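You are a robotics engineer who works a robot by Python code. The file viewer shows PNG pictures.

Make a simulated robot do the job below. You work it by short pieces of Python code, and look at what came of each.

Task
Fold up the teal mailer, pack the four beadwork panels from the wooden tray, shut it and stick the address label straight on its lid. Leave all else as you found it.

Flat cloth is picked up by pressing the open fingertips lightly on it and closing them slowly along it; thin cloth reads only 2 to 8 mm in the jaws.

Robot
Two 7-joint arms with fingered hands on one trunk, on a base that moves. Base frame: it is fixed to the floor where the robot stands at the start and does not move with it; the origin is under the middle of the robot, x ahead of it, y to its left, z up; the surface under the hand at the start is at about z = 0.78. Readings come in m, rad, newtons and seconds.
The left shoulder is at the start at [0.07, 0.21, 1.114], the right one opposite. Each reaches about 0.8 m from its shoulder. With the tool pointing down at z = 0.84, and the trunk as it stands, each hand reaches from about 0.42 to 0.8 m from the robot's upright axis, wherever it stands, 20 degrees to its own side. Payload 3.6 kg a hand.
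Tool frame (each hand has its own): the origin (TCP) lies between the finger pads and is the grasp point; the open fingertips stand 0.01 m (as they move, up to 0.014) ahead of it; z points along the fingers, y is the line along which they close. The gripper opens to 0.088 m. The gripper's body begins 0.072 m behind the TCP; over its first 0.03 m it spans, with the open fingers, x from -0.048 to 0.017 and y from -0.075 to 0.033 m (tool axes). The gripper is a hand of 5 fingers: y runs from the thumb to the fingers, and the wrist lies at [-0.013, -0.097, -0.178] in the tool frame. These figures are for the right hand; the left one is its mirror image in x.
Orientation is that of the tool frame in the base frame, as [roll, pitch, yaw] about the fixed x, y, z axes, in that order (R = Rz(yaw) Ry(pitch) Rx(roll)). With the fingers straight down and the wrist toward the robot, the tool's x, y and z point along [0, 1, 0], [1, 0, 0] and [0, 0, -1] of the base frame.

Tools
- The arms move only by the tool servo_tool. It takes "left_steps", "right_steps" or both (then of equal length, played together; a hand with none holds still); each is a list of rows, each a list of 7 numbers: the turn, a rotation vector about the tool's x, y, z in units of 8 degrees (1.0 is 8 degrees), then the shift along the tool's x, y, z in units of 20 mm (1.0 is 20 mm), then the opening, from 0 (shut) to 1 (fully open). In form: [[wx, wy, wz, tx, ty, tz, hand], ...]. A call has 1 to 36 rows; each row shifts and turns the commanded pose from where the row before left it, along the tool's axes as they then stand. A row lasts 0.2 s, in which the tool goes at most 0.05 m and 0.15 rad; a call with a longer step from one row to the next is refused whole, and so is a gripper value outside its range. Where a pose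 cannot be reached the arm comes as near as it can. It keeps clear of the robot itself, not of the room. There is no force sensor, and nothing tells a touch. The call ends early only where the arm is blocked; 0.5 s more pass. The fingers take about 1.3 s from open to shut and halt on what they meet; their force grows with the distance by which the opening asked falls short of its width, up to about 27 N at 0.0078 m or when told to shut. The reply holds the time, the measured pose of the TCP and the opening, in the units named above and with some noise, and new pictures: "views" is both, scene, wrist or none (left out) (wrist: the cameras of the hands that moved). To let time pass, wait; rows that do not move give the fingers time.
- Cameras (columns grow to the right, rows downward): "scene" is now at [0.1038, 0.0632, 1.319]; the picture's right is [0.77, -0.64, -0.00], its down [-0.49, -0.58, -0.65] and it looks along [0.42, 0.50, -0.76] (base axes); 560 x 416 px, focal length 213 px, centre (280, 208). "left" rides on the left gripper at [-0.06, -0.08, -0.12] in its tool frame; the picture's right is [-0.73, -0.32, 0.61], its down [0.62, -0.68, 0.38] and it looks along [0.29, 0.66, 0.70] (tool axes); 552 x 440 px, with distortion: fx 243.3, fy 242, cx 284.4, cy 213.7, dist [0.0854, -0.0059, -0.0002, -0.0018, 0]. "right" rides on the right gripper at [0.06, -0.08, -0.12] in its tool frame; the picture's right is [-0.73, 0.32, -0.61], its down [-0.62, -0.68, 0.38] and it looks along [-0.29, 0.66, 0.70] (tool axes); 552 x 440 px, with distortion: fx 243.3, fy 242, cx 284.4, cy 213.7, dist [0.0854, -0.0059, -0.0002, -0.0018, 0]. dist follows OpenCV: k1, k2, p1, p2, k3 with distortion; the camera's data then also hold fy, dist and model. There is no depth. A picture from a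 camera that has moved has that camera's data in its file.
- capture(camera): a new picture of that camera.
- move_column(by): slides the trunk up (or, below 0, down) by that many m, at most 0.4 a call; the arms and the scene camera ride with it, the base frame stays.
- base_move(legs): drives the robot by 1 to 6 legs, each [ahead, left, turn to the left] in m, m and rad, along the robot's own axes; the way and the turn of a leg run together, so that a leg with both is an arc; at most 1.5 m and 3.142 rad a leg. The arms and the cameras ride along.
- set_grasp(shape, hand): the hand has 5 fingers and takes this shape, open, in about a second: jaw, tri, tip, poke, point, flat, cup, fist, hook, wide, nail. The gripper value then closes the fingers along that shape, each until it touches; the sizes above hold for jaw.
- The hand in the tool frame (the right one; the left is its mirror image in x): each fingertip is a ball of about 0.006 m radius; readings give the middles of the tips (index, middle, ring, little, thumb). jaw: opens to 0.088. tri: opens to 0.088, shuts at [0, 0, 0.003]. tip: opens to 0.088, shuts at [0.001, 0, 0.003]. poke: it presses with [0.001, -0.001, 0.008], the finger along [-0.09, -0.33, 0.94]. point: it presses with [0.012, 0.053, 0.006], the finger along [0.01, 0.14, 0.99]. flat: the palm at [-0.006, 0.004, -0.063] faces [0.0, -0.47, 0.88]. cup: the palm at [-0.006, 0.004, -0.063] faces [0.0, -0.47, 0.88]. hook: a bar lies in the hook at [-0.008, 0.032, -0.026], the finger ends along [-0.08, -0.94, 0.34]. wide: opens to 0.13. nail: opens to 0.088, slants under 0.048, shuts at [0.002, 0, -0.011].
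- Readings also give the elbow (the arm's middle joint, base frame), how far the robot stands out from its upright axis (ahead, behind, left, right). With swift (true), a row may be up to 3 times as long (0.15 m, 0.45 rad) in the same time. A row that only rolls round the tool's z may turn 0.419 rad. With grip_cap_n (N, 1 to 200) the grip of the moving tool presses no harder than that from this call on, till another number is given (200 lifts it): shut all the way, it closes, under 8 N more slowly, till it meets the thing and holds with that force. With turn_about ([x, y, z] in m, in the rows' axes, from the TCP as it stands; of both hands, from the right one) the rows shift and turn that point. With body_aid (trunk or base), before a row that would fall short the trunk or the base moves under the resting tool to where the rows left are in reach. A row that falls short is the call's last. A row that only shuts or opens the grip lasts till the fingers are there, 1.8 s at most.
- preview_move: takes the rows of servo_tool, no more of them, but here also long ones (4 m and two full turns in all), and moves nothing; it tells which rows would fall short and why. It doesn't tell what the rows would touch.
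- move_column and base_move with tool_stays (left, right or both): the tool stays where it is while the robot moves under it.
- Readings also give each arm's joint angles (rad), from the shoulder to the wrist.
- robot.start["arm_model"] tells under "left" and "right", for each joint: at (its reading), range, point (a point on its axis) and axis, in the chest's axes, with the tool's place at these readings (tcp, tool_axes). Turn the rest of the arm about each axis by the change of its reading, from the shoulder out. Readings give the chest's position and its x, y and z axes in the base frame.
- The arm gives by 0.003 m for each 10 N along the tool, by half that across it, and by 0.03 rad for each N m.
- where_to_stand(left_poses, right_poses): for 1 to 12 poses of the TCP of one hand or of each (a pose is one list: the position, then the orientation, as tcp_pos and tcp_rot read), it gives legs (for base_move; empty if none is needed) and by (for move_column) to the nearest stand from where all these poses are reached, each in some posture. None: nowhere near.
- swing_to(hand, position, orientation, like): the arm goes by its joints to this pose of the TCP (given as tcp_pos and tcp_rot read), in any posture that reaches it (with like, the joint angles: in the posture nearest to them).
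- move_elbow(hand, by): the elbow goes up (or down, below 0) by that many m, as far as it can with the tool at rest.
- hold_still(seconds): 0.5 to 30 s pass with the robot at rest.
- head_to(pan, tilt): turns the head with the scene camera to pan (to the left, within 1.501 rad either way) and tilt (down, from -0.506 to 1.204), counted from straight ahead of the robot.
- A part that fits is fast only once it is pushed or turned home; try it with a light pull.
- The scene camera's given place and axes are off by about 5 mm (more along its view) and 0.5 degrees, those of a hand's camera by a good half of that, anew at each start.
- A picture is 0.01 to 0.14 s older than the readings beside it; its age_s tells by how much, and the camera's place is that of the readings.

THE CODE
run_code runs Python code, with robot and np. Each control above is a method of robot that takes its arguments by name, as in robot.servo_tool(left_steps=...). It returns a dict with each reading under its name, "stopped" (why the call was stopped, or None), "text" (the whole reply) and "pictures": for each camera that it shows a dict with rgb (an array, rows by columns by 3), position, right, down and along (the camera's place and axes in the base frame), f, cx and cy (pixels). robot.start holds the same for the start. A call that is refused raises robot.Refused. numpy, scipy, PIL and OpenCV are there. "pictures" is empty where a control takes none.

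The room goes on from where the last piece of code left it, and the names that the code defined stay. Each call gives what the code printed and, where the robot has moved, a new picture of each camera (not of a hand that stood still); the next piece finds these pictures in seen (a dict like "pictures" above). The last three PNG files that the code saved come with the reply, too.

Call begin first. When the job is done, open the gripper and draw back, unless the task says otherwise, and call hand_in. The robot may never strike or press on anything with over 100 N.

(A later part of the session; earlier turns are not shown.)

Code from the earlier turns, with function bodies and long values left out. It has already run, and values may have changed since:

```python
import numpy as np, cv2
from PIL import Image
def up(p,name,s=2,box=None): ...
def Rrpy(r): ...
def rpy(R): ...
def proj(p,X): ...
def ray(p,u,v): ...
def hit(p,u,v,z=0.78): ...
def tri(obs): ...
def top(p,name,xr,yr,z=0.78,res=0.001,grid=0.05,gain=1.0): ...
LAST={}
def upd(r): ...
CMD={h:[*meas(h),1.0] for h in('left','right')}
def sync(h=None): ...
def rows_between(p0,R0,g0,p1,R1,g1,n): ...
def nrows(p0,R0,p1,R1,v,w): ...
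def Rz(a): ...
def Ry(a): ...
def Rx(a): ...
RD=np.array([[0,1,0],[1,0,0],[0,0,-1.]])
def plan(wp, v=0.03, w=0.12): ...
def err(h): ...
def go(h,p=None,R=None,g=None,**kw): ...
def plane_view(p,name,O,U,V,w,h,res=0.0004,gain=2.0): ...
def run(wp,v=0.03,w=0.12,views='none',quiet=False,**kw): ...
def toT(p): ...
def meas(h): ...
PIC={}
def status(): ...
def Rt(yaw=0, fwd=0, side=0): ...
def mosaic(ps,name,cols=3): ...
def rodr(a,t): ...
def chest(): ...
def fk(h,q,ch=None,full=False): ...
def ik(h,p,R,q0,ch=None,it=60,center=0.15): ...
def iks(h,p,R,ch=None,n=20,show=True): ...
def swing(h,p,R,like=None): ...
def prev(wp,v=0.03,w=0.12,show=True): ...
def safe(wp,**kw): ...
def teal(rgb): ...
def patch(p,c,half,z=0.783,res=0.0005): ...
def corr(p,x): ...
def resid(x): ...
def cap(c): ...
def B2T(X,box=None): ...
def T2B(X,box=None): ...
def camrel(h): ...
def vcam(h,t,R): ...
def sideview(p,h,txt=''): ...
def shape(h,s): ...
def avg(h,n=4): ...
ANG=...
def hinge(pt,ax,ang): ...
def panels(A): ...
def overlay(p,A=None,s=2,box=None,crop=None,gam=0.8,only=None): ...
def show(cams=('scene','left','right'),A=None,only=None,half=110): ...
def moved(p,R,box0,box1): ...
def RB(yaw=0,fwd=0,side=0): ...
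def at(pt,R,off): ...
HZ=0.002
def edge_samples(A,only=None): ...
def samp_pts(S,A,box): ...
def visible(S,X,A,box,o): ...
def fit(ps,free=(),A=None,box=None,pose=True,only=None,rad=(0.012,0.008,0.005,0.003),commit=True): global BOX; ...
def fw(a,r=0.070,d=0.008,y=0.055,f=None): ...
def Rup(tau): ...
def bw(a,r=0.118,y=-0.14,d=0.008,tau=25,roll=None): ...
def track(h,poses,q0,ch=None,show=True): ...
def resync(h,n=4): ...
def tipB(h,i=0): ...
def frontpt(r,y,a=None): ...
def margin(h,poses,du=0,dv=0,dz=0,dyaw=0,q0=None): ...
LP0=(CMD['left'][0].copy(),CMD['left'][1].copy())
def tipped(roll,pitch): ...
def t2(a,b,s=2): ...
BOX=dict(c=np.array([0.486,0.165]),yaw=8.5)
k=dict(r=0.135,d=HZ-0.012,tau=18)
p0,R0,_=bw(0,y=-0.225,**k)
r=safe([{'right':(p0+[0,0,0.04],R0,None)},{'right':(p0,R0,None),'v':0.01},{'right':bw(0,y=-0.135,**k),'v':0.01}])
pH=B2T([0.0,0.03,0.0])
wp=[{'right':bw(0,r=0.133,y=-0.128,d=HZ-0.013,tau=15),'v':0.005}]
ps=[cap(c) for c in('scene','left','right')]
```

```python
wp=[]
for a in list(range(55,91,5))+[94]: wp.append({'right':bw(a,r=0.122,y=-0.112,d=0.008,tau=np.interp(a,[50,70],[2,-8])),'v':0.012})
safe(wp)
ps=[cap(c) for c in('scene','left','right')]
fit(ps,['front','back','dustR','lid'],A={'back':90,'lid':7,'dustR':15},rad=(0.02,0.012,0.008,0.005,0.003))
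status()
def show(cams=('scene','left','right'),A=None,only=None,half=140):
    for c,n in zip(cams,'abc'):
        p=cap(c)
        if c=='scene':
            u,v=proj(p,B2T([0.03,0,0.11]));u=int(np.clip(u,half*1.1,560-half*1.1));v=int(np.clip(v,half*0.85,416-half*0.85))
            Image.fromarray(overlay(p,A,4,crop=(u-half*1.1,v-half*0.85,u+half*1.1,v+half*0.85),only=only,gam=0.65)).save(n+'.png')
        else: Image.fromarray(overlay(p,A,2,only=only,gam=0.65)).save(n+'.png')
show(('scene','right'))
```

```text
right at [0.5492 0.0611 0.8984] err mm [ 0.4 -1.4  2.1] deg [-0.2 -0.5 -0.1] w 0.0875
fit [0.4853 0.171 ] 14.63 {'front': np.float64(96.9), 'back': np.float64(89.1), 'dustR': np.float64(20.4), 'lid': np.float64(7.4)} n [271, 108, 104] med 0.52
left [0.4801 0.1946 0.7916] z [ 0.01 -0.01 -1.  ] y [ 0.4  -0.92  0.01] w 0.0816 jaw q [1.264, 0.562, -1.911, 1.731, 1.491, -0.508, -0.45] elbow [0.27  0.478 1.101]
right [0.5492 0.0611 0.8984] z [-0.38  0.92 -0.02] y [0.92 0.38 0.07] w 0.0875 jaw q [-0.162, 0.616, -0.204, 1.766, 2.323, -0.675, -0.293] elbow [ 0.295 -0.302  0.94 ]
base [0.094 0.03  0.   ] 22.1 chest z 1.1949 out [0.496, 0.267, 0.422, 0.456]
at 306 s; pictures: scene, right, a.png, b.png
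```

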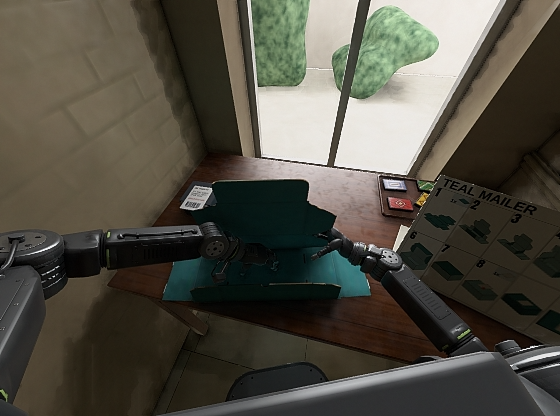

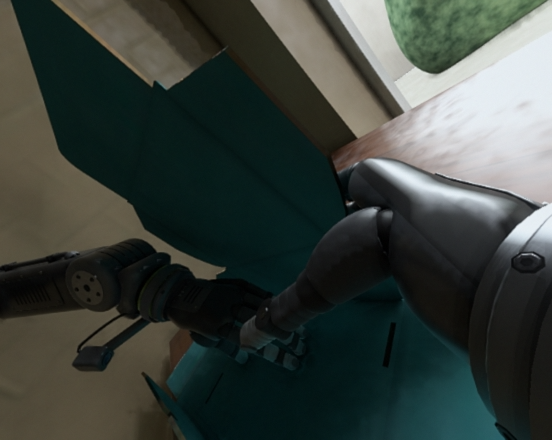

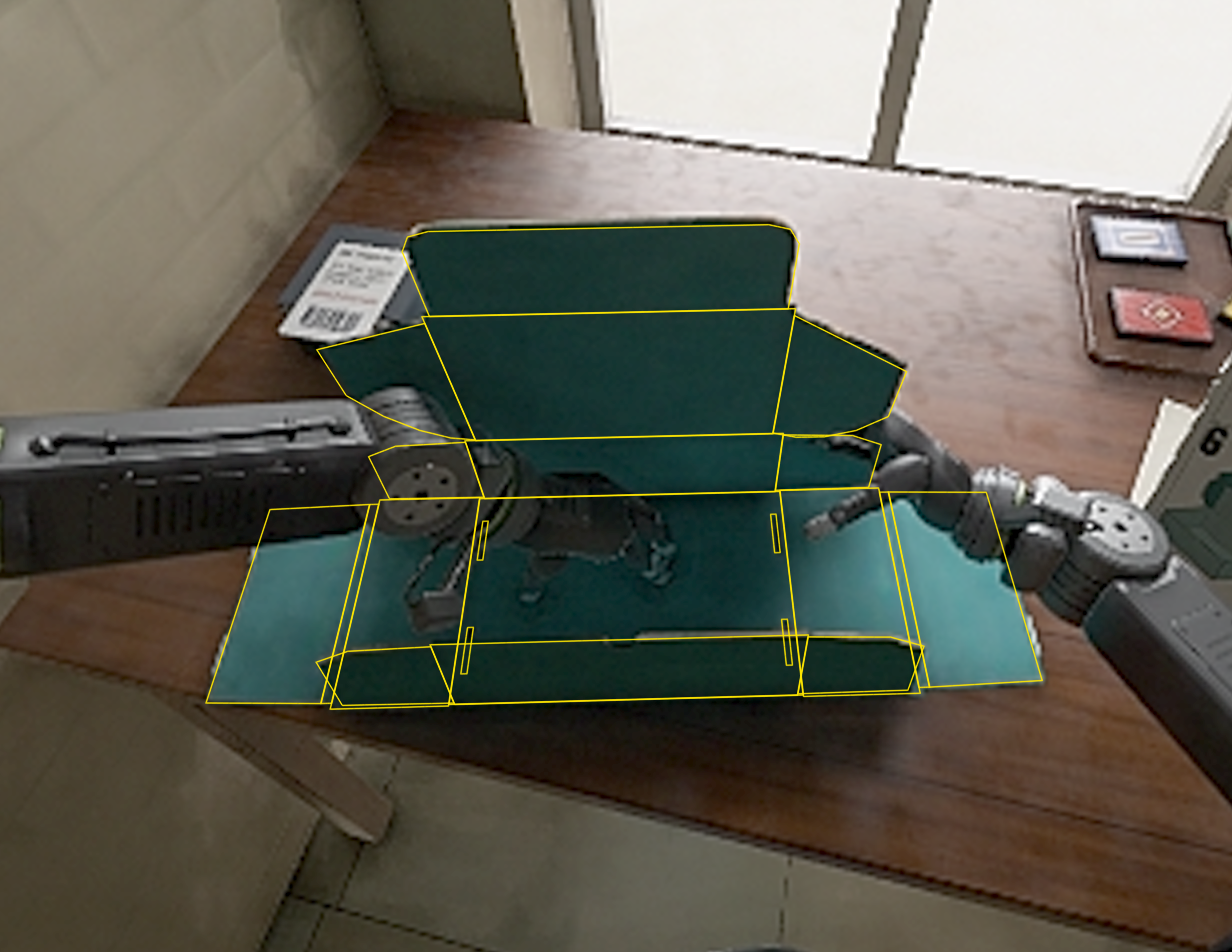

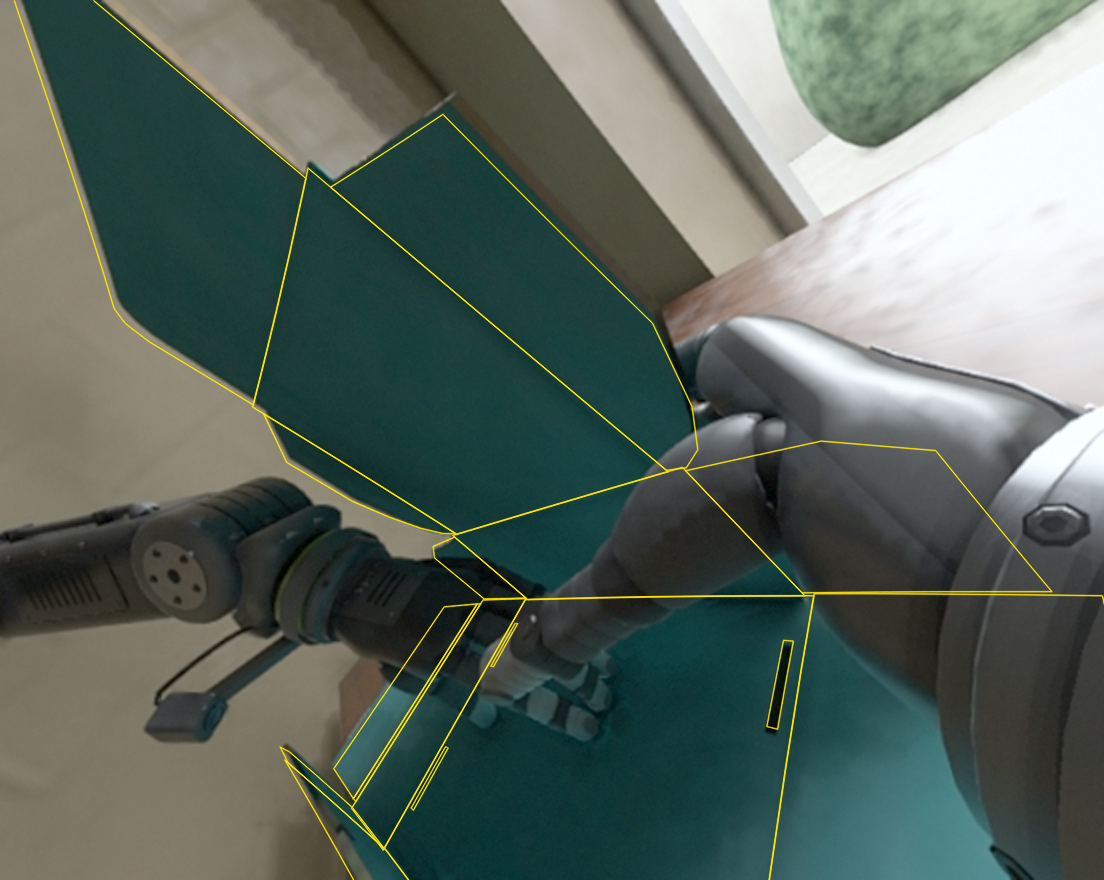

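```python
safe([{'right':bw(a,r=0.122,y=-0.112,d=0.008,tau=-8),'v':0.01} for a in(99,104)])
robot.hold_still(seconds=1.0)
safe([{'right':bw(a,r=0.122,y=-0.112,d=0.008,tau=np.interp(a,[40,70],[0,-8])),'v':0.012} for a in range(100,39,-5)])
ps=[cap(c) for c in('scene','left','right')]
fit(ps,['front','back','dustR','lid'],A={'back':52,'lid':0,'dustR':5},rad=(0.02,0.012,0.008,0.005,0.003))
show(('scene','right'))
```

```text
right at [0.529  0.0571 0.8884] err mm [-1.6 -1.   2.2] deg [ 0.1 -0.8 -0.2] w 0.088
right at [0.6546 0.0958 0.8895] err mm [-0.7 -1.8  1.2] deg [-0.2  0.  -0.1] w 0.0881
fit [0.4846 0.1702] 15.04 {'front': np.float64(96.2), 'back': np.float64(40.6), 'dustR': np.float64(21.5), 'lid': np.float64(-0.4)} n [305, 114, 60] med 0.56
at 319 s; pictures: scene, right, a.png, b.png
```

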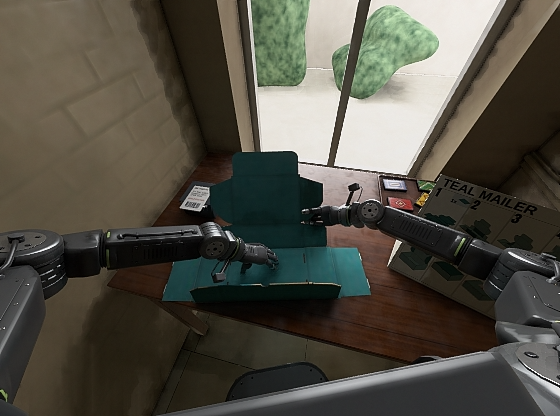

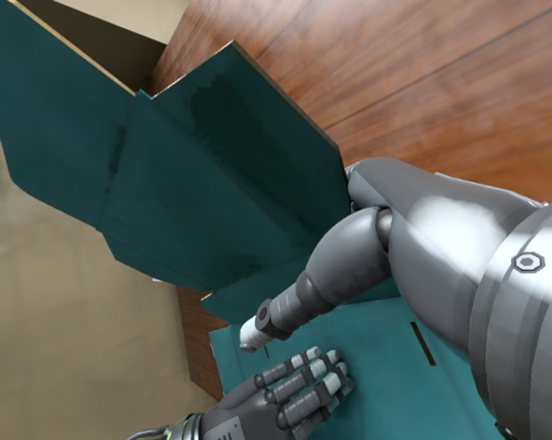

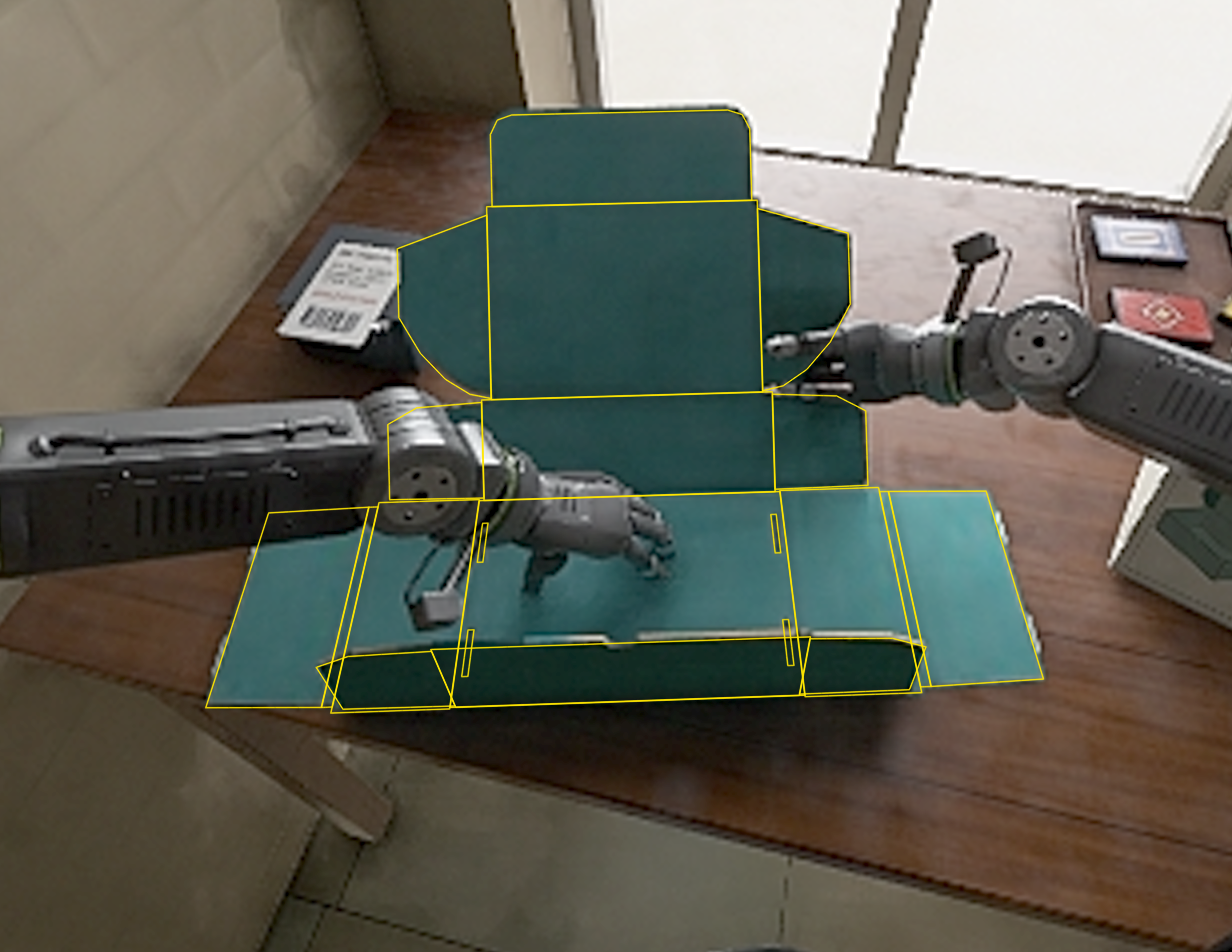

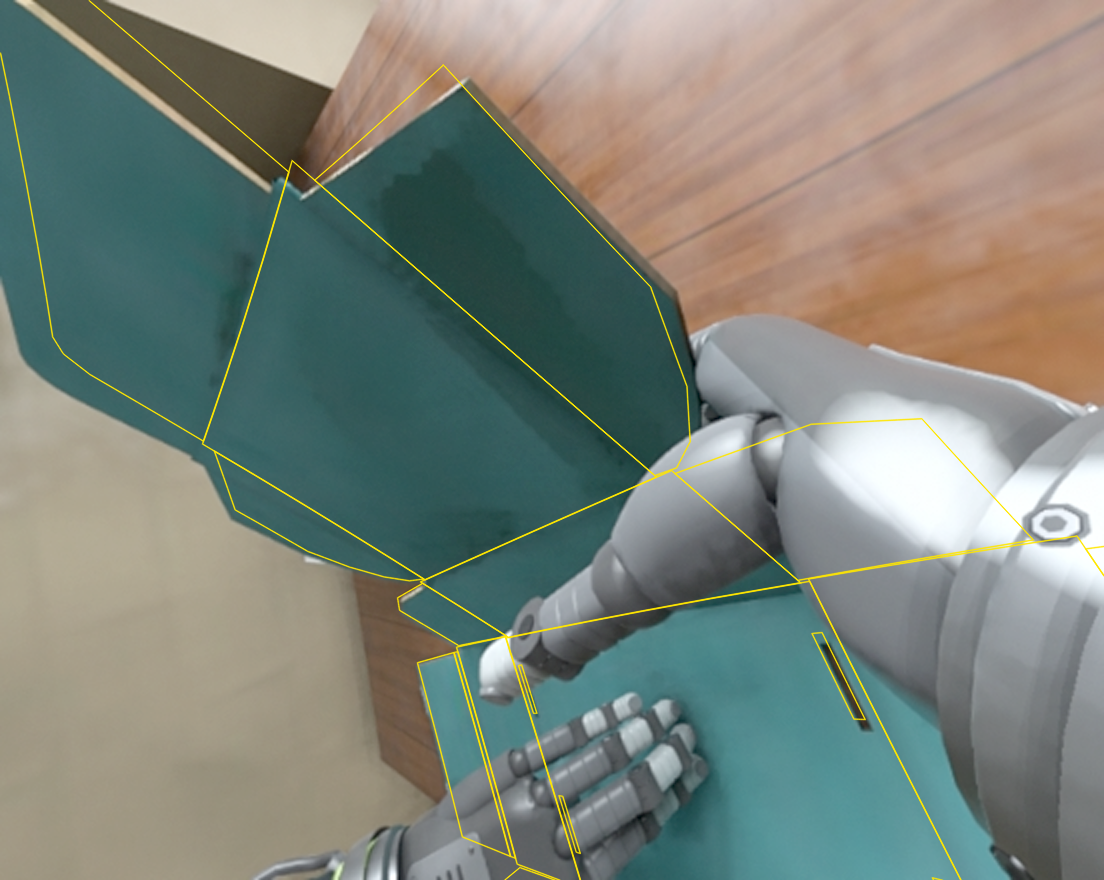

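```python
def handmodel(h,g,shp='jaw'):
    S=[];N=[]
    def capsule(n,a,b,r0,r1=None,k=4):
        r1=r0 if r1 is None else r1
        for t in np.linspace(0,1,k): S.append([*(np.array(a)*(1-t)+np.array(b)*t),r0*(1-t)+r1*t]);N.append(n)
    w=0.006+0.044*g if shp!='wide' else 0.006+0.063*g
    zt=0.002 if shp!='wide' else 0.002-0.012*g**3
    for n,x,zz,zm in(('index',.005,0,-.064),('middle',-.009,.001,-.064),('ring',-.023,-.002,-.066),('little',-.036,-.016,-.070)):
        tip=np.array([x,w,zt+zz]);mcp=np.array([x,.046,zm])
        if shp in('tip','nail') and n!='index':
            capsule(n,mcp,[x,.028,-.026+zz],.007);capsule(n,[x,.028,-.026+zz],[x,-.004,-.040+zz*.7],.0065);continue
        pip=np.array([x,np.interp(w,[.006,.023,.05,.07],[.036,.046,.046,.06]),-.031+zz*.6])
        capsule(n,mcp,pip,.0075);capsule(n,pip,tip,.007,.006,5)
    tm=np.array([.002,np.interp(w,[.006,.023,.05,.07],[-.015,-.026,-.03,-.038]),-.042])
    capsule('thumb',tm,[0,-w,zt],.011,.0065,6)
    capsule('thenar',[.004,-.004,-.066],tm+[0,.004,-.006],.019,.015,3)
    for x in(0.0,-.016,-.033): capsule('palm',[x,.040,-.068],[x,-.035,-.105],.012,.018,6)
    capsule('wrist',[-.013,-.052,-.120],[-.013,-.097,-.178],.033,.045,4)
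    capsule('cam',[.062,-.085,-.127],[.02,-.085,-.15],.02,.008,3)
    S=np.array(S)
    if h=='left': S[:,0]*=-1
    return S,N
def pdist(P,X):
    e1=P[1]-P[0];e1/=np.linalg.norm(e1);nn=np.cross(e1,P[-1]-P[0]);nn/=np.linalg.norm(nn);e2=np.cross(nn,e1)
    c=np.stack([(P-P[0])@e1,(P-P[0])@e2],1).astype(np.float32);D=X-P[0]
    ins=np.array([min(0,cv2.pointPolygonTest(c*1000,(float(d@e1*1000),float(d@e2*1000)),True))/1000 for d in D])
    return np.hypot(ins,D@nn)-0.0015
def clear(h,p,R,g=1,A=None,shp='jaw',thr=0.006,pr=True):
    S,N=handmodel(h,g,shp);X=T2B(np.asarray(p)+S[:,:3]@R.T);N=np.array(N);out={}
    D={n:pdist(P,X)-S[:,3] for n,P in panels({**ANG,**(A or {})}).items() if not n.startswith('slot')}
    D['table']=X[:,2]-S[:,3]
    for n,d in D.items():
        for part in set(N):
            m=d[N==part].min()
            if m<thr: out[part+'-'+n]=int(round(m*1000))
    if pr: print('   ',dict(sorted(out.items(),key=lambda kv:kv[1])))
    return out
def drawhand(im,p,h,s,g=None,shp='jaw'):
    S,N=handmodel(h,CMD[h][2] if g is None else g,shp);t,R=meas(h);X=t+S[:,:3]@R.T;uv=(proj(p,X)+.5)*s
    for x,u,r in zip(X,uv,S[:,3]):
        z=(x-p['position'])@p['along']
        if z>0.05: cv2.circle(im,(int(u[0]),int(u[1])),int(r*p['f']/z*s),(255,60,60),1,cv2.LINE_AA)
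    return im
p=PIC['scene'];im=overlay(p,None,5,only=[],gam=0.6);drawhand(im,p,'left',5);drawhand(im,p,'right',5);Image.fromarray(im[800:1600,800:2100]).save('a.png')
p=PIC['right'];im=overlay(p,None,2,only=[]);drawhand(im,p,'left',2);drawhand(im,p,'right',2);Image.fromarray(im).save('b.png')
for a,tau,roll,g,r_,y in[(120,-25,115,1,0.122,-0.112),(135,-40,125,1,0.122,-0.112),(143,-45,135,1,0.122,-0.112),(143,-55,135,1,0.122,-0.11),(143,-60,143,1,0.122,-0.105),(143,-45,135,0.8,0.122,-0.112)]:
    IDX=np.array([0.0047,0.006+0.0425*g,0.002])
    p,R,_=bw(a,r=r_,y=y,tau=tau,roll=roll);print(a,tau,roll,g,margin('right',[bw(90,r=r_,y=y,tau=-8),(p,R)]))
    clear('right',p,R,g,{'back':a-5,'lid':12,'dustR':12})
IDX=np.array([0.0047,0.0483,0.002])
```

```text
120 -25 115 1 ([0.69, 0.26], array([-0.08,  0.56, -0.17,  1.55,  2.29, -1.15, -0.67]))
    {'ring-lid': -5, 'ring-dustR': -5, 'middle-lid': -4, 'middle-dustR': -3, 'little-earBR': -2, 'index-lid': -1, 'little-back': 0, 'index-dustR': 0, 'little-dustR': 2, 'thenar-dustR': 2, 'palm-earBR': 2, 'ring-back': 4, 'ring-earBR': 6}
135 -40 125 1 ([0.69, 0.16], array([ 0.08,  0.72, -0.4 ,  1.47,  2.34, -1.26, -0.87]))
    {'ring-lid': -7, 'ring-dustR': -7, 'middle-lid': -5, 'middle-dustR': -4, 'little-back': -2, 'little-earBR': -2, 'index-lid': -1, 'index-dustR': -1, 'little-dustR': 2, 'ring-back': 3, 'little-lid': 5, 'ring-earBR': 5}
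143 -45 135 1 ([0.69, 0.16], array([ 0.11,  0.76, -0.47,  1.48,  2.31, -1.26, -1.04]))
    {'ring-lid': -7, 'ring-dustR': -7, 'middle-lid': -5, 'middle-dustR': -4, 'index-lid': -1, 'index-dustR': -1, 'little-back': 0, 'little-earBR': 0, 'little-dustR': 3, 'ring-back': 4, 'little-lid': 5, 'ring-earBR': 6}
143 -55 135 1 ([0.69, 0.14], array([ 0.29,  0.83, -0.65,  1.48,  2.28, -1.27, -0.98]))
    {'ring-lid': -7, 'middle-lid': -5, 'ring-dustR': -5, 'middle-dustR': -3, 'index-lid': -1, 'index-dustR': 0, 'little-back': 2, 'little-earBR': 2, 'little-lid': 3, 'ring-back': 4, 'little-dustR': 4}
143 -60 143 1 ([0.7, 0.18], array([ 0.34,  0.86, -0.7 ,  1.54,  2.21, -1.23, -1.02]))
    {'middle-lid': -4, 'ring-lid': -3, 'index-lid': -1, 'ring-dustR': 2, 'middle-dustR': 3, 'index-dustR': 3, 'ring-back': 5}
143 -45 135 0.8 ([0.69, 0.17], array([ 0.13,  0.75, -0.48,  1.48,  2.3 , -1.25, -1.02]))
    {'ring-lid': -7, 'ring-dustR': -7, 'middle-lid': -5, 'middle-dustR': -5, 'index-lid': -1, 'index-dustR': -1, 'little-back': 0, 'little-earBR': 0, 'little-dustR': 3, 'ring-back': 4, 'little-lid': 5, 'thumb-dustR': 5}
at 319 s; pictures: a.png, b.png
```

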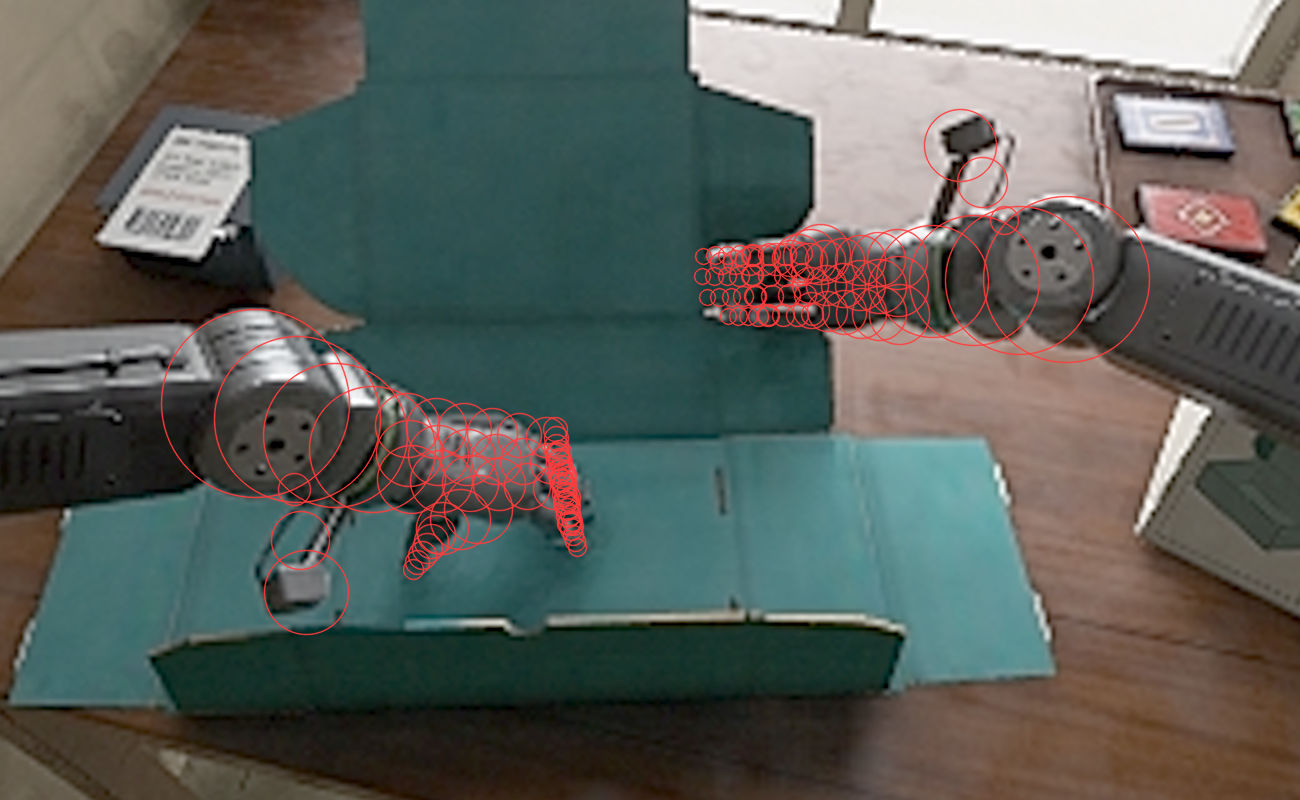

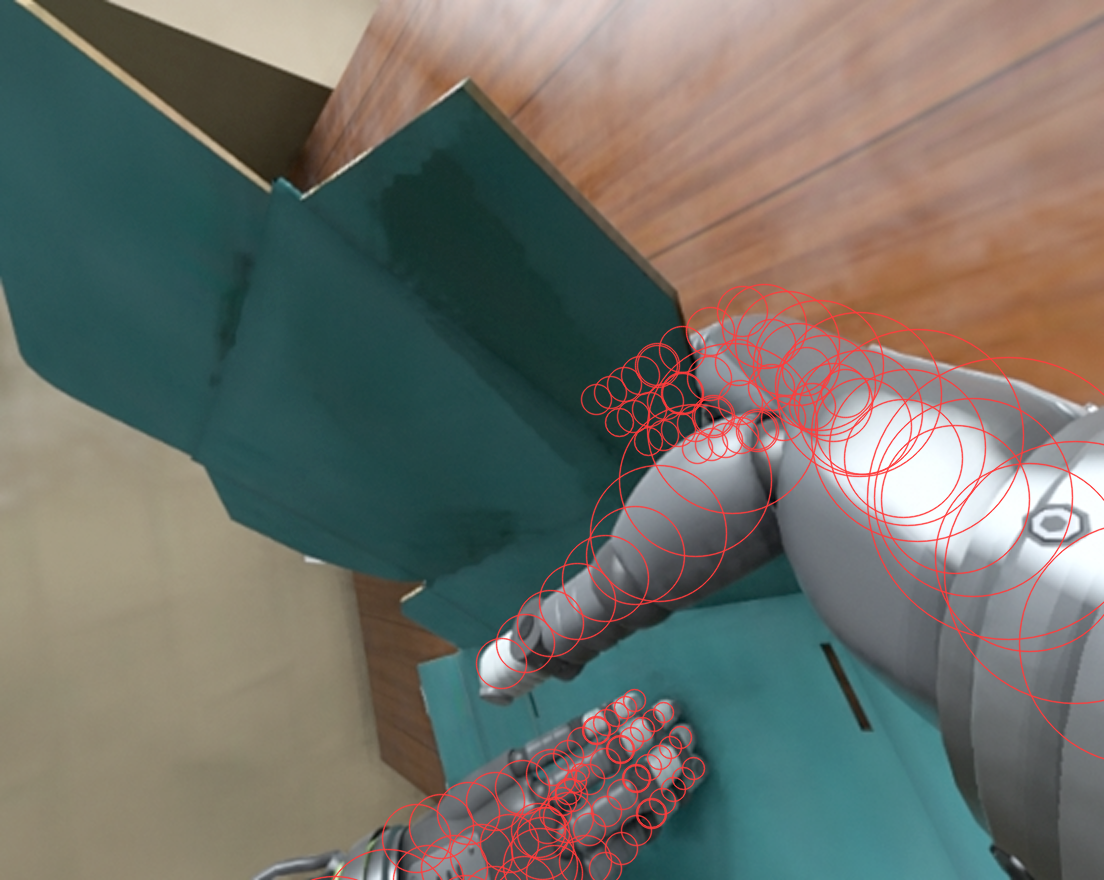

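```python
pH=B2T([0.0,0.245,0.0]);Rh=Rz(BOX['yaw'])@Rx(-8)@Ry(-0.0)@RD
for a in(100,120,140): clear('left',pH+[0,0,0.012],Rh,1,{'back':a,'lid':12},thr=0.02)
wp=[{'left':(CMD['left'][0]+[0,0,0.03],None,None),'v':0.01},{'left':(B2T([0.0,0.12,0.11]),None,None)},{'left':(B2T([0.0,0.245,0.11]),RB(-40),None)},{'left':(pH+[0,0,0.10],Rh,None)},{'left':(pH+[0,0,0.03],Rh,None)},{'left':(pH+[0,0,0.005],Rh,None),'v':0.005}]
safe(wp);status()
ps=[cap(c) for c in('scene','left','right')]
fit(ps,['front','back','dustR','lid'])
show(('scene','left'))
```

```text
{'middle-inL': -2, 'ring-inL': -1, 'thumb-inL': 0, 'index-inL': 1, 'middle-table': 2, 'ring-table': 3, 'thumb-table': 4, 'index-table': 5, 'little-inL': 11, 'little-table': 15, 'index-stripL': 19}
    {'middle-inL': -2, 'ring-inL': -1, 'thumb-inL': 0, 'index-inL': 1, 'middle-table': 2, 'ring-table': 3, 'thumb-table': 4, 'index-table': 5, 'little-inL': 11, 'little-table': 15, 'index-stripL': 19}
    {'middle-inL': -2, 'ring-inL': -1, 'thumb-inL': 0, 'index-inL': 1, 'middle-table': 2, 'ring-table': 3, 'thumb-table': 4, 'index-table': 5, 'little-inL': 11, 'cam-dustL': 14, 'little-table': 15, 'index-stripL': 19}
left at [0.4219 0.4067 0.7916] err mm [ 0.8 -0.1  6.6] deg [ 0.5 -1.2 -0.2] w 0.0811
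left [0.4219 0.4067 0.7916] z [ 0.06 -0.13 -0.99] y [0.97 0.26 0.02] w 0.0811 jaw q [1.072, 1.155, -1.799, 2.037, 0.288, -0.686, 1.463] elbow [0.101 0.552 1.116]
right [0.6536 0.097  0.8883] z [-0.25  0.97 -0.  ] y [ 0.62  0.16 -0.76] w 0.0852 jaw q [0.66, 0.955, -1.073, 1.607, 2.033, -0.433, 1.211] elbow [ 0.45  -0.306  1.044]
base [0.094 0.03  0.   ] 22.1 chest z 1.1923 out [0.581, 0.267, 0.549, 0.52]
fit [0.4834 0.1692] 14.99 {'front': np.float64(97.1), 'back': np.float64(43.3), 'dustR': np.float64(18.7), 'lid': np.float64(-1.3)} n [328, 75, 69] med 0.48
at 332 s; pictures: scene, left, a.png, b.png
```

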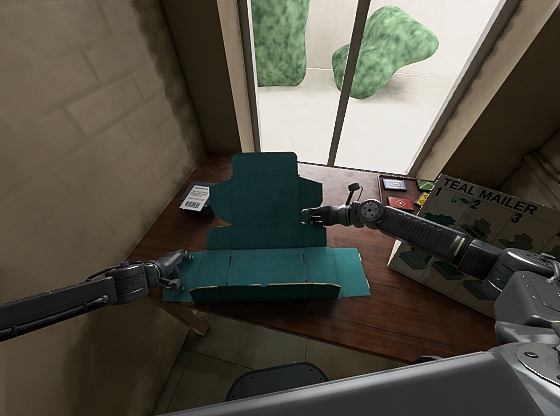

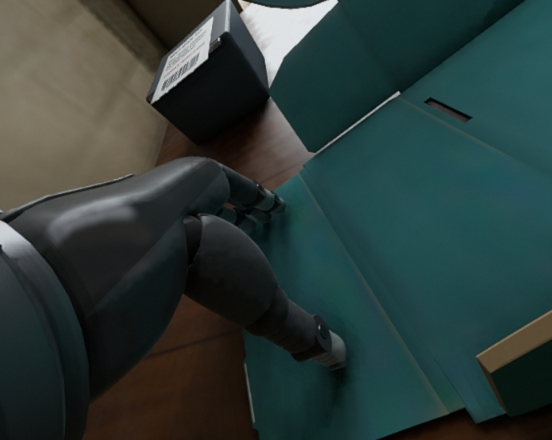

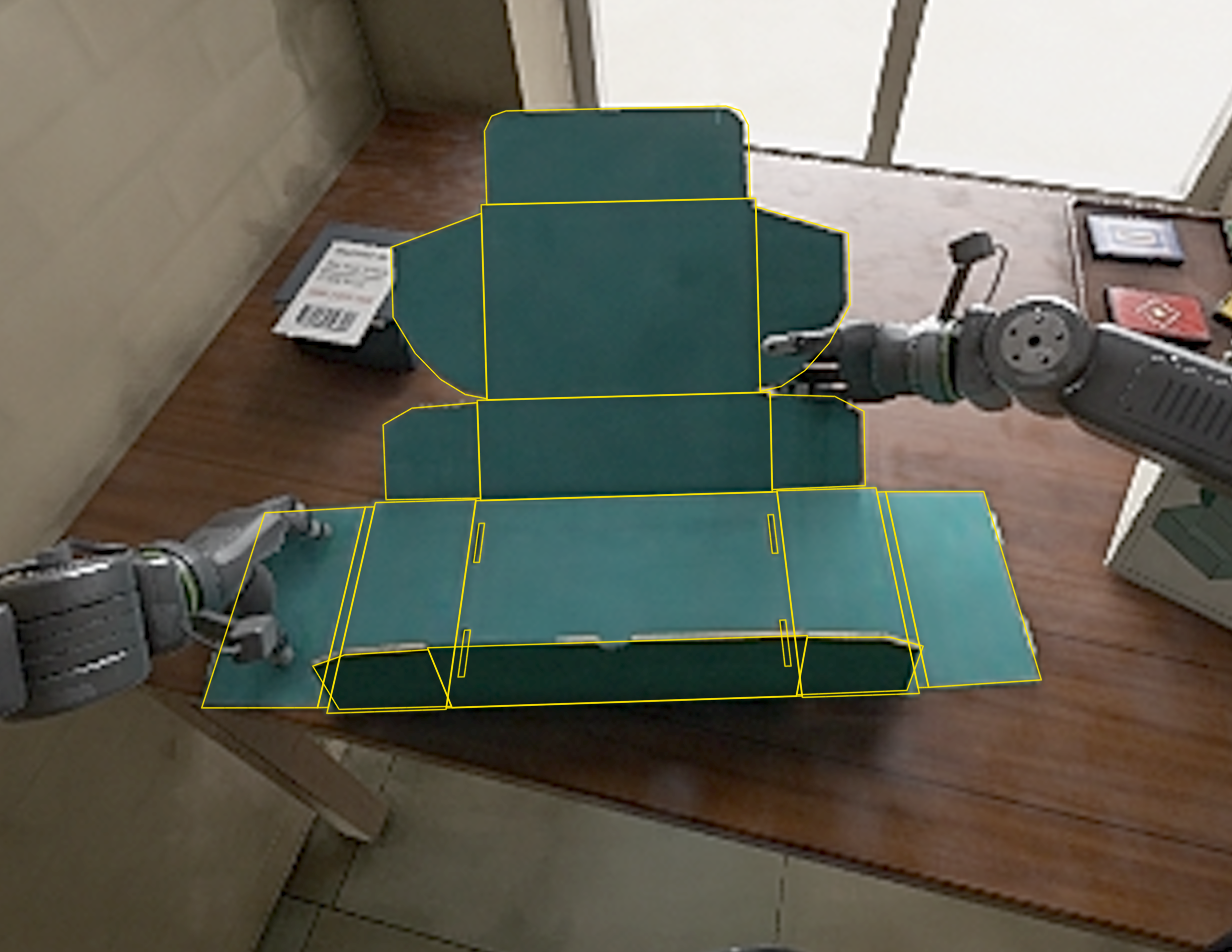

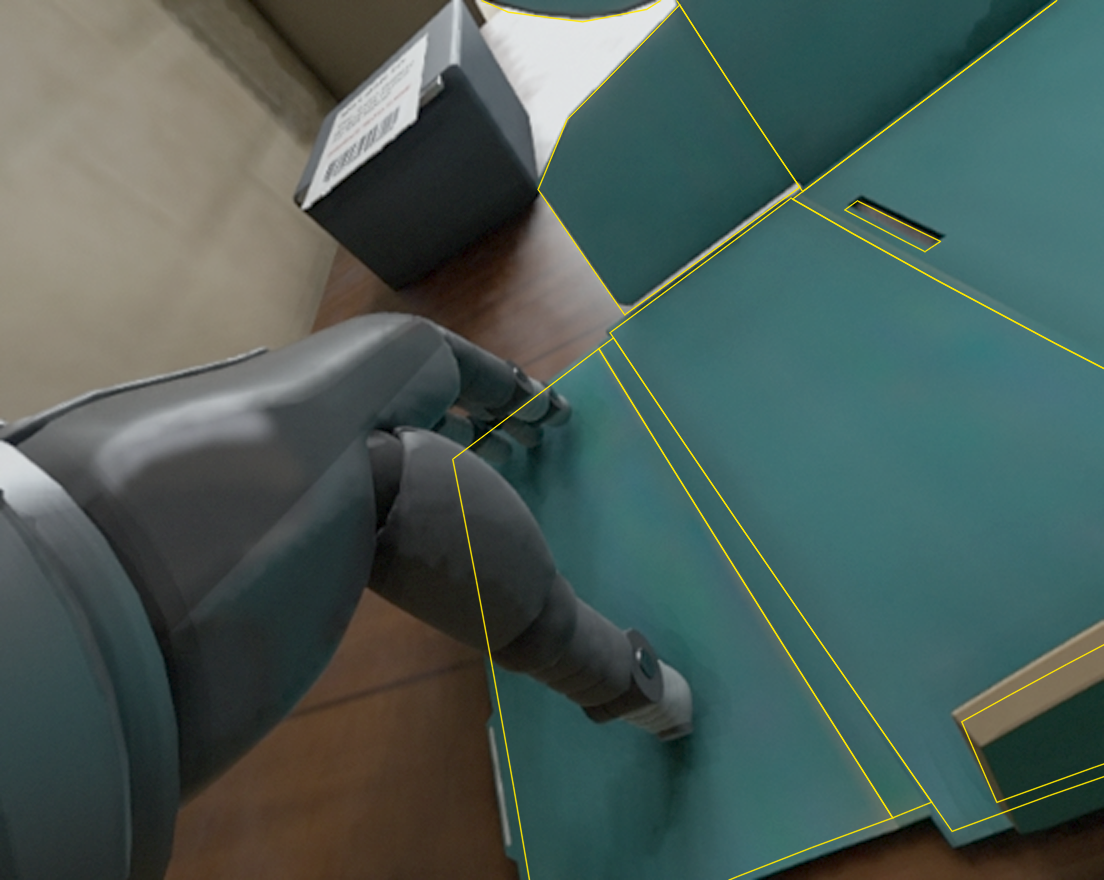

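```python
def bw2(a): return bw(a,r=0.120,y=np.interp(a,[90,140],[-0.112,-0.102]),d=0.008,tau=np.interp(a,[40,70,95,140,150],[0,-8,-12,-52,-56]))
safe([{'right':bw2(a),'v':0.012} for a in range(45,121,5)])
ps=[cap(c) for c in('scene','left','right')]
fit(ps,['front','back','dustR','lid'],A={'back':115,'lid':10,'dustR':15},rad=(0.02,0.012,0.008,0.005,0.003))
show()
```

```text
right at [0.5143 0.0389 0.8723] err mm [-1.8  0.5  5.9] deg [ 0.8 -1.7 -0.6] w 0.0857
fit [0.4725 0.1706] 11.77 {'front': np.float64(96.9), 'back': np.float64(104.5), 'dustR': np.float64(14.9), 'lid': np.float64(19.9)} n [372, 59, 155] med 0.54
at 343 s; pictures: scene, right, a.png, b.png, c.png
```

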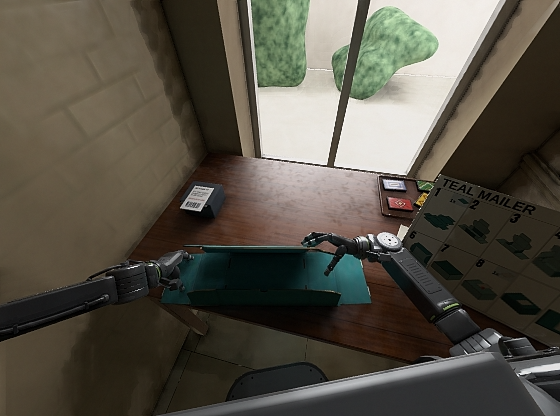

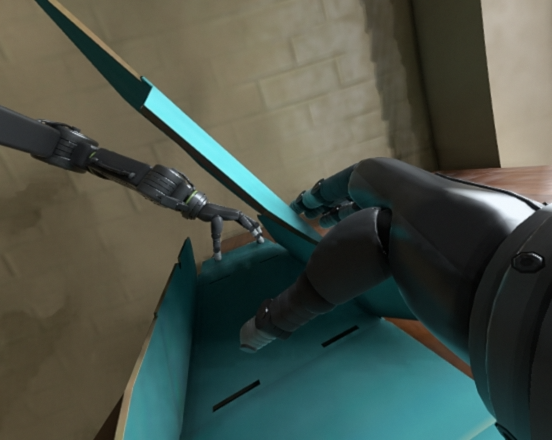

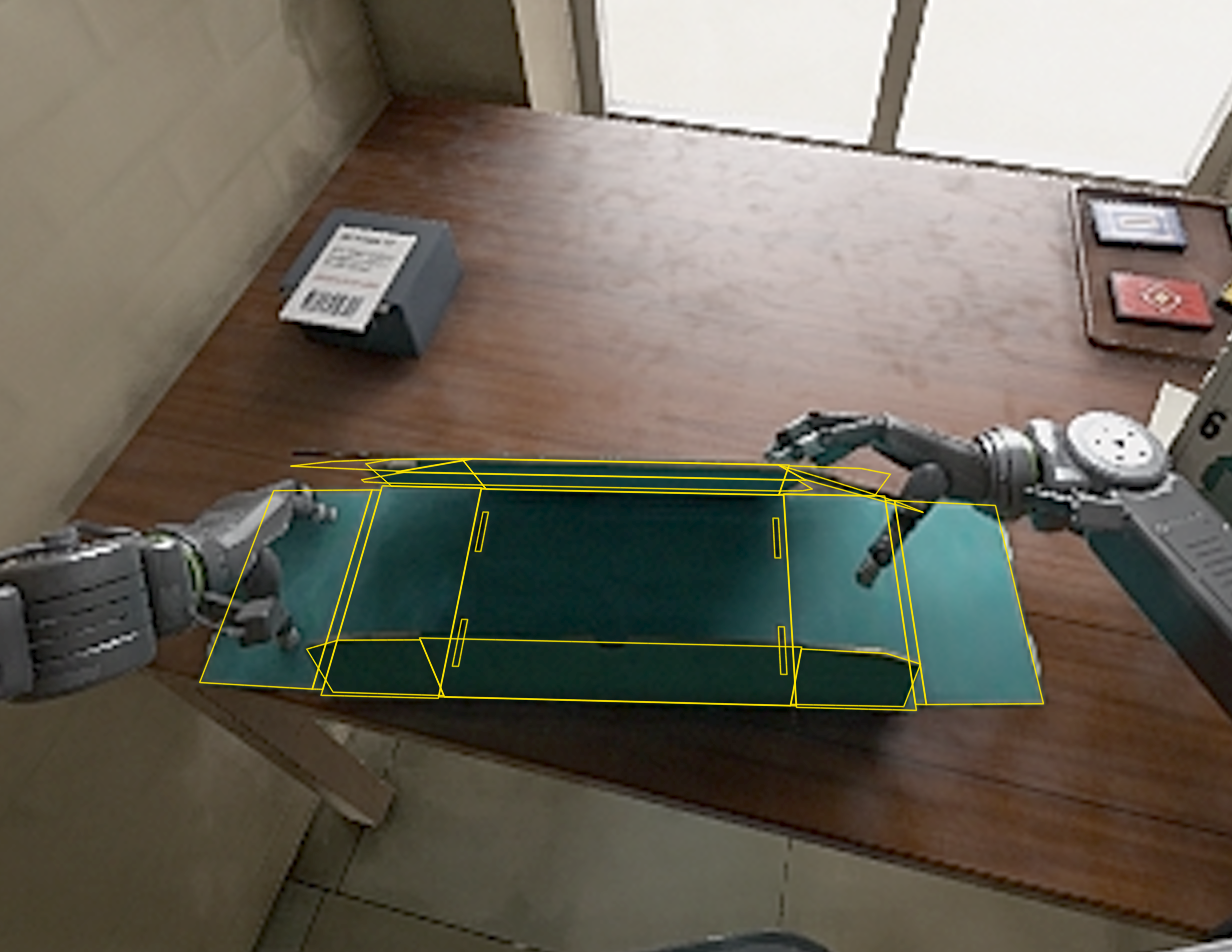

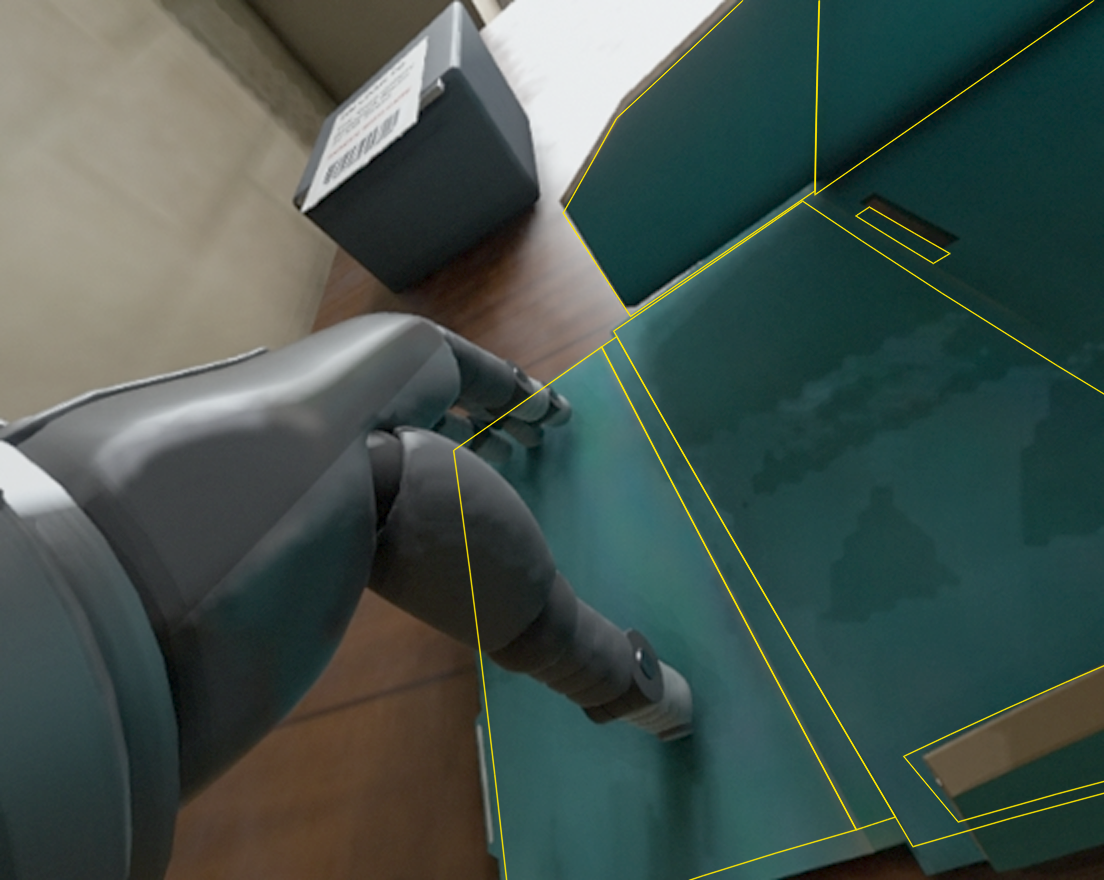

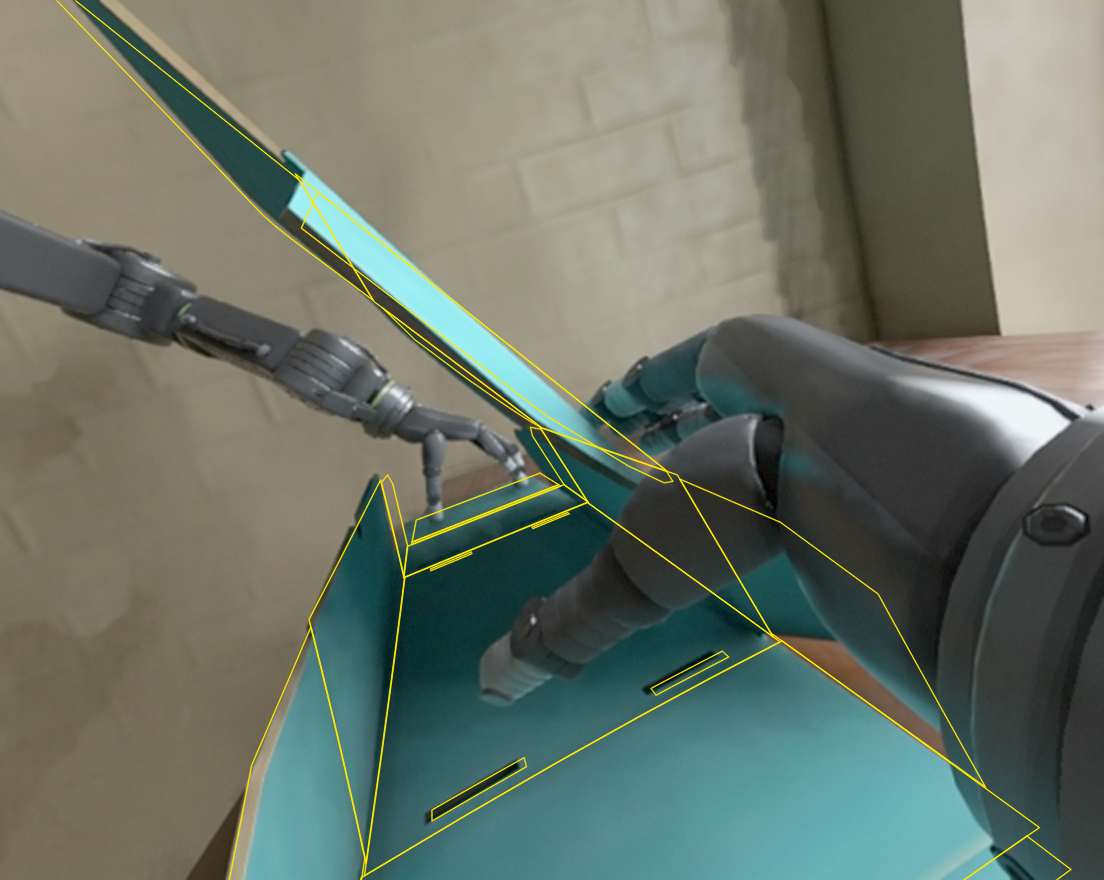

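```python
print(LAST['right_fingertips'])
for i in range(5): print(np.round(tipB('right',i),4))
clear('right',*meas('right'),1)
p=PIC['scene'];Image.fromarray(overlay(p,None,12,only=[],gam=0.55,crop=(280,215,380,290))).save('a.png')
status()
```

```text
[[0.0071, 0.0457, 0.0036], [-0.0086, 0.0495, 0.0023], [-0.0228, 0.0502, -0.0001], [-0.034, 0.0405, -0.0127], [0.0, -0.05, 0.0013]]
[ 0.0394 -0.1078  0.1174]
[ 0.0509 -0.1061  0.1061]
[ 0.0601 -0.1072  0.095 ]
[ 0.0659 -0.1228  0.0849]
[-0.0204 -0.166   0.07  ]
    {'middle-lid': -3, 'ring-lid': -2, 'index-lid': -1, 'ring-dustR': 0, 'middle-dustR': 1, 'index-dustR': 1, 'ring-back': 5, 'thenar-dustR': 5}
left [0.4223 0.407  0.7913] z [ 0.06 -0.12 -0.99] y [0.97 0.26 0.03] w 0.0815 jaw q [1.066, 1.148, -1.799, 2.026, 0.281, -0.682, 1.464] elbow [0.104 0.551 1.115]
right [0.5143 0.0389 0.8723] z [-0.67  0.68 -0.29] y [0.54 0.72 0.44] w 0.0857 jaw q [0.031, 0.62, -0.248, 1.508, 2.276, -1.246, -0.737] elbow [ 0.335 -0.285  0.944]
base [0.094 0.03  0.   ] 22.1 chest z 1.1949 out [0.507, 0.267, 0.548, 0.453]
at 343 s; pictures: a.png
```

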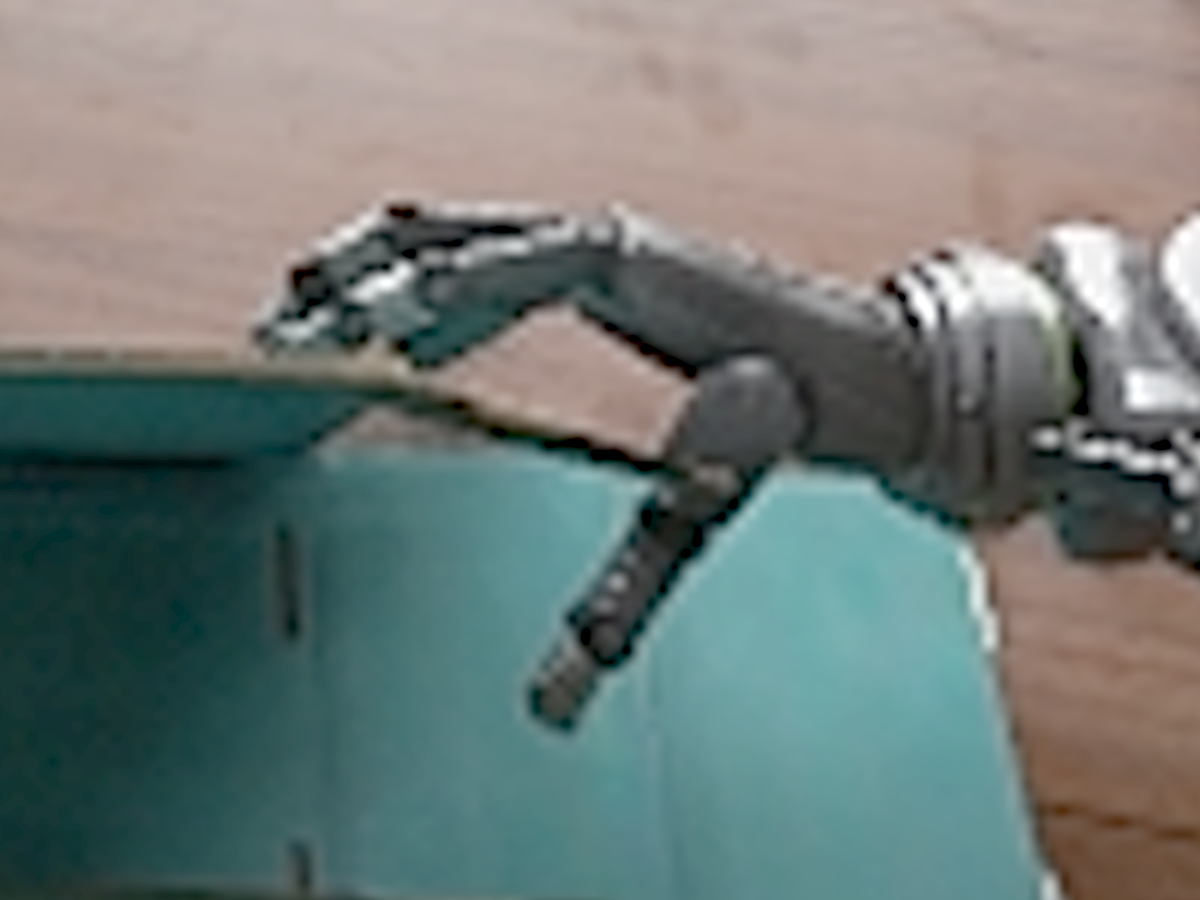

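```python
t=tipB('right',0);r0=np.hypot(t[0]-0.082,t[2]-HZ);a0=np.degrees(np.arctan2(t[2]-HZ,t[0]-0.082));print(r0,a0)
IDX=np.array([0.006,0.047,0.003])
def bw3(a): return bw(a,r=r0,y=np.interp(a,[a0,145],[t[1],-0.104]),d=0.0,tau=np.interp(a,[a0,145],[-32,-52]),roll=a+8)
safe([{'right':bw3(a),'v':0.008} for a in np.linspace(a0,a0+22,6)])
ps=[cap(c) for c in('scene','left','right')]
fit(ps,['front','back','dustR','lid'],A={'back':127,'lid':15,'dustR':15},rad=(0.02,0.012,0.008,0.005,0.003))
show()
```

```text
0.12297904248866522 110.28449095104534
right at [0.4846 0.0296 0.8457] err mm [-0.7 -0.1  0.6] deg [ 0.   0.2 -0.1] w 0.0852
fit [0.4703 0.1682] 12.94 {'front': np.float64(97.9), 'back': np.float64(132.4), 'dustR': np.float64(15.7), 'lid': np.float64(9.3)} n [251, 88, 123] med 0.43
at 352 s; pictures: scene, right, a.png, b.png, c.png
```

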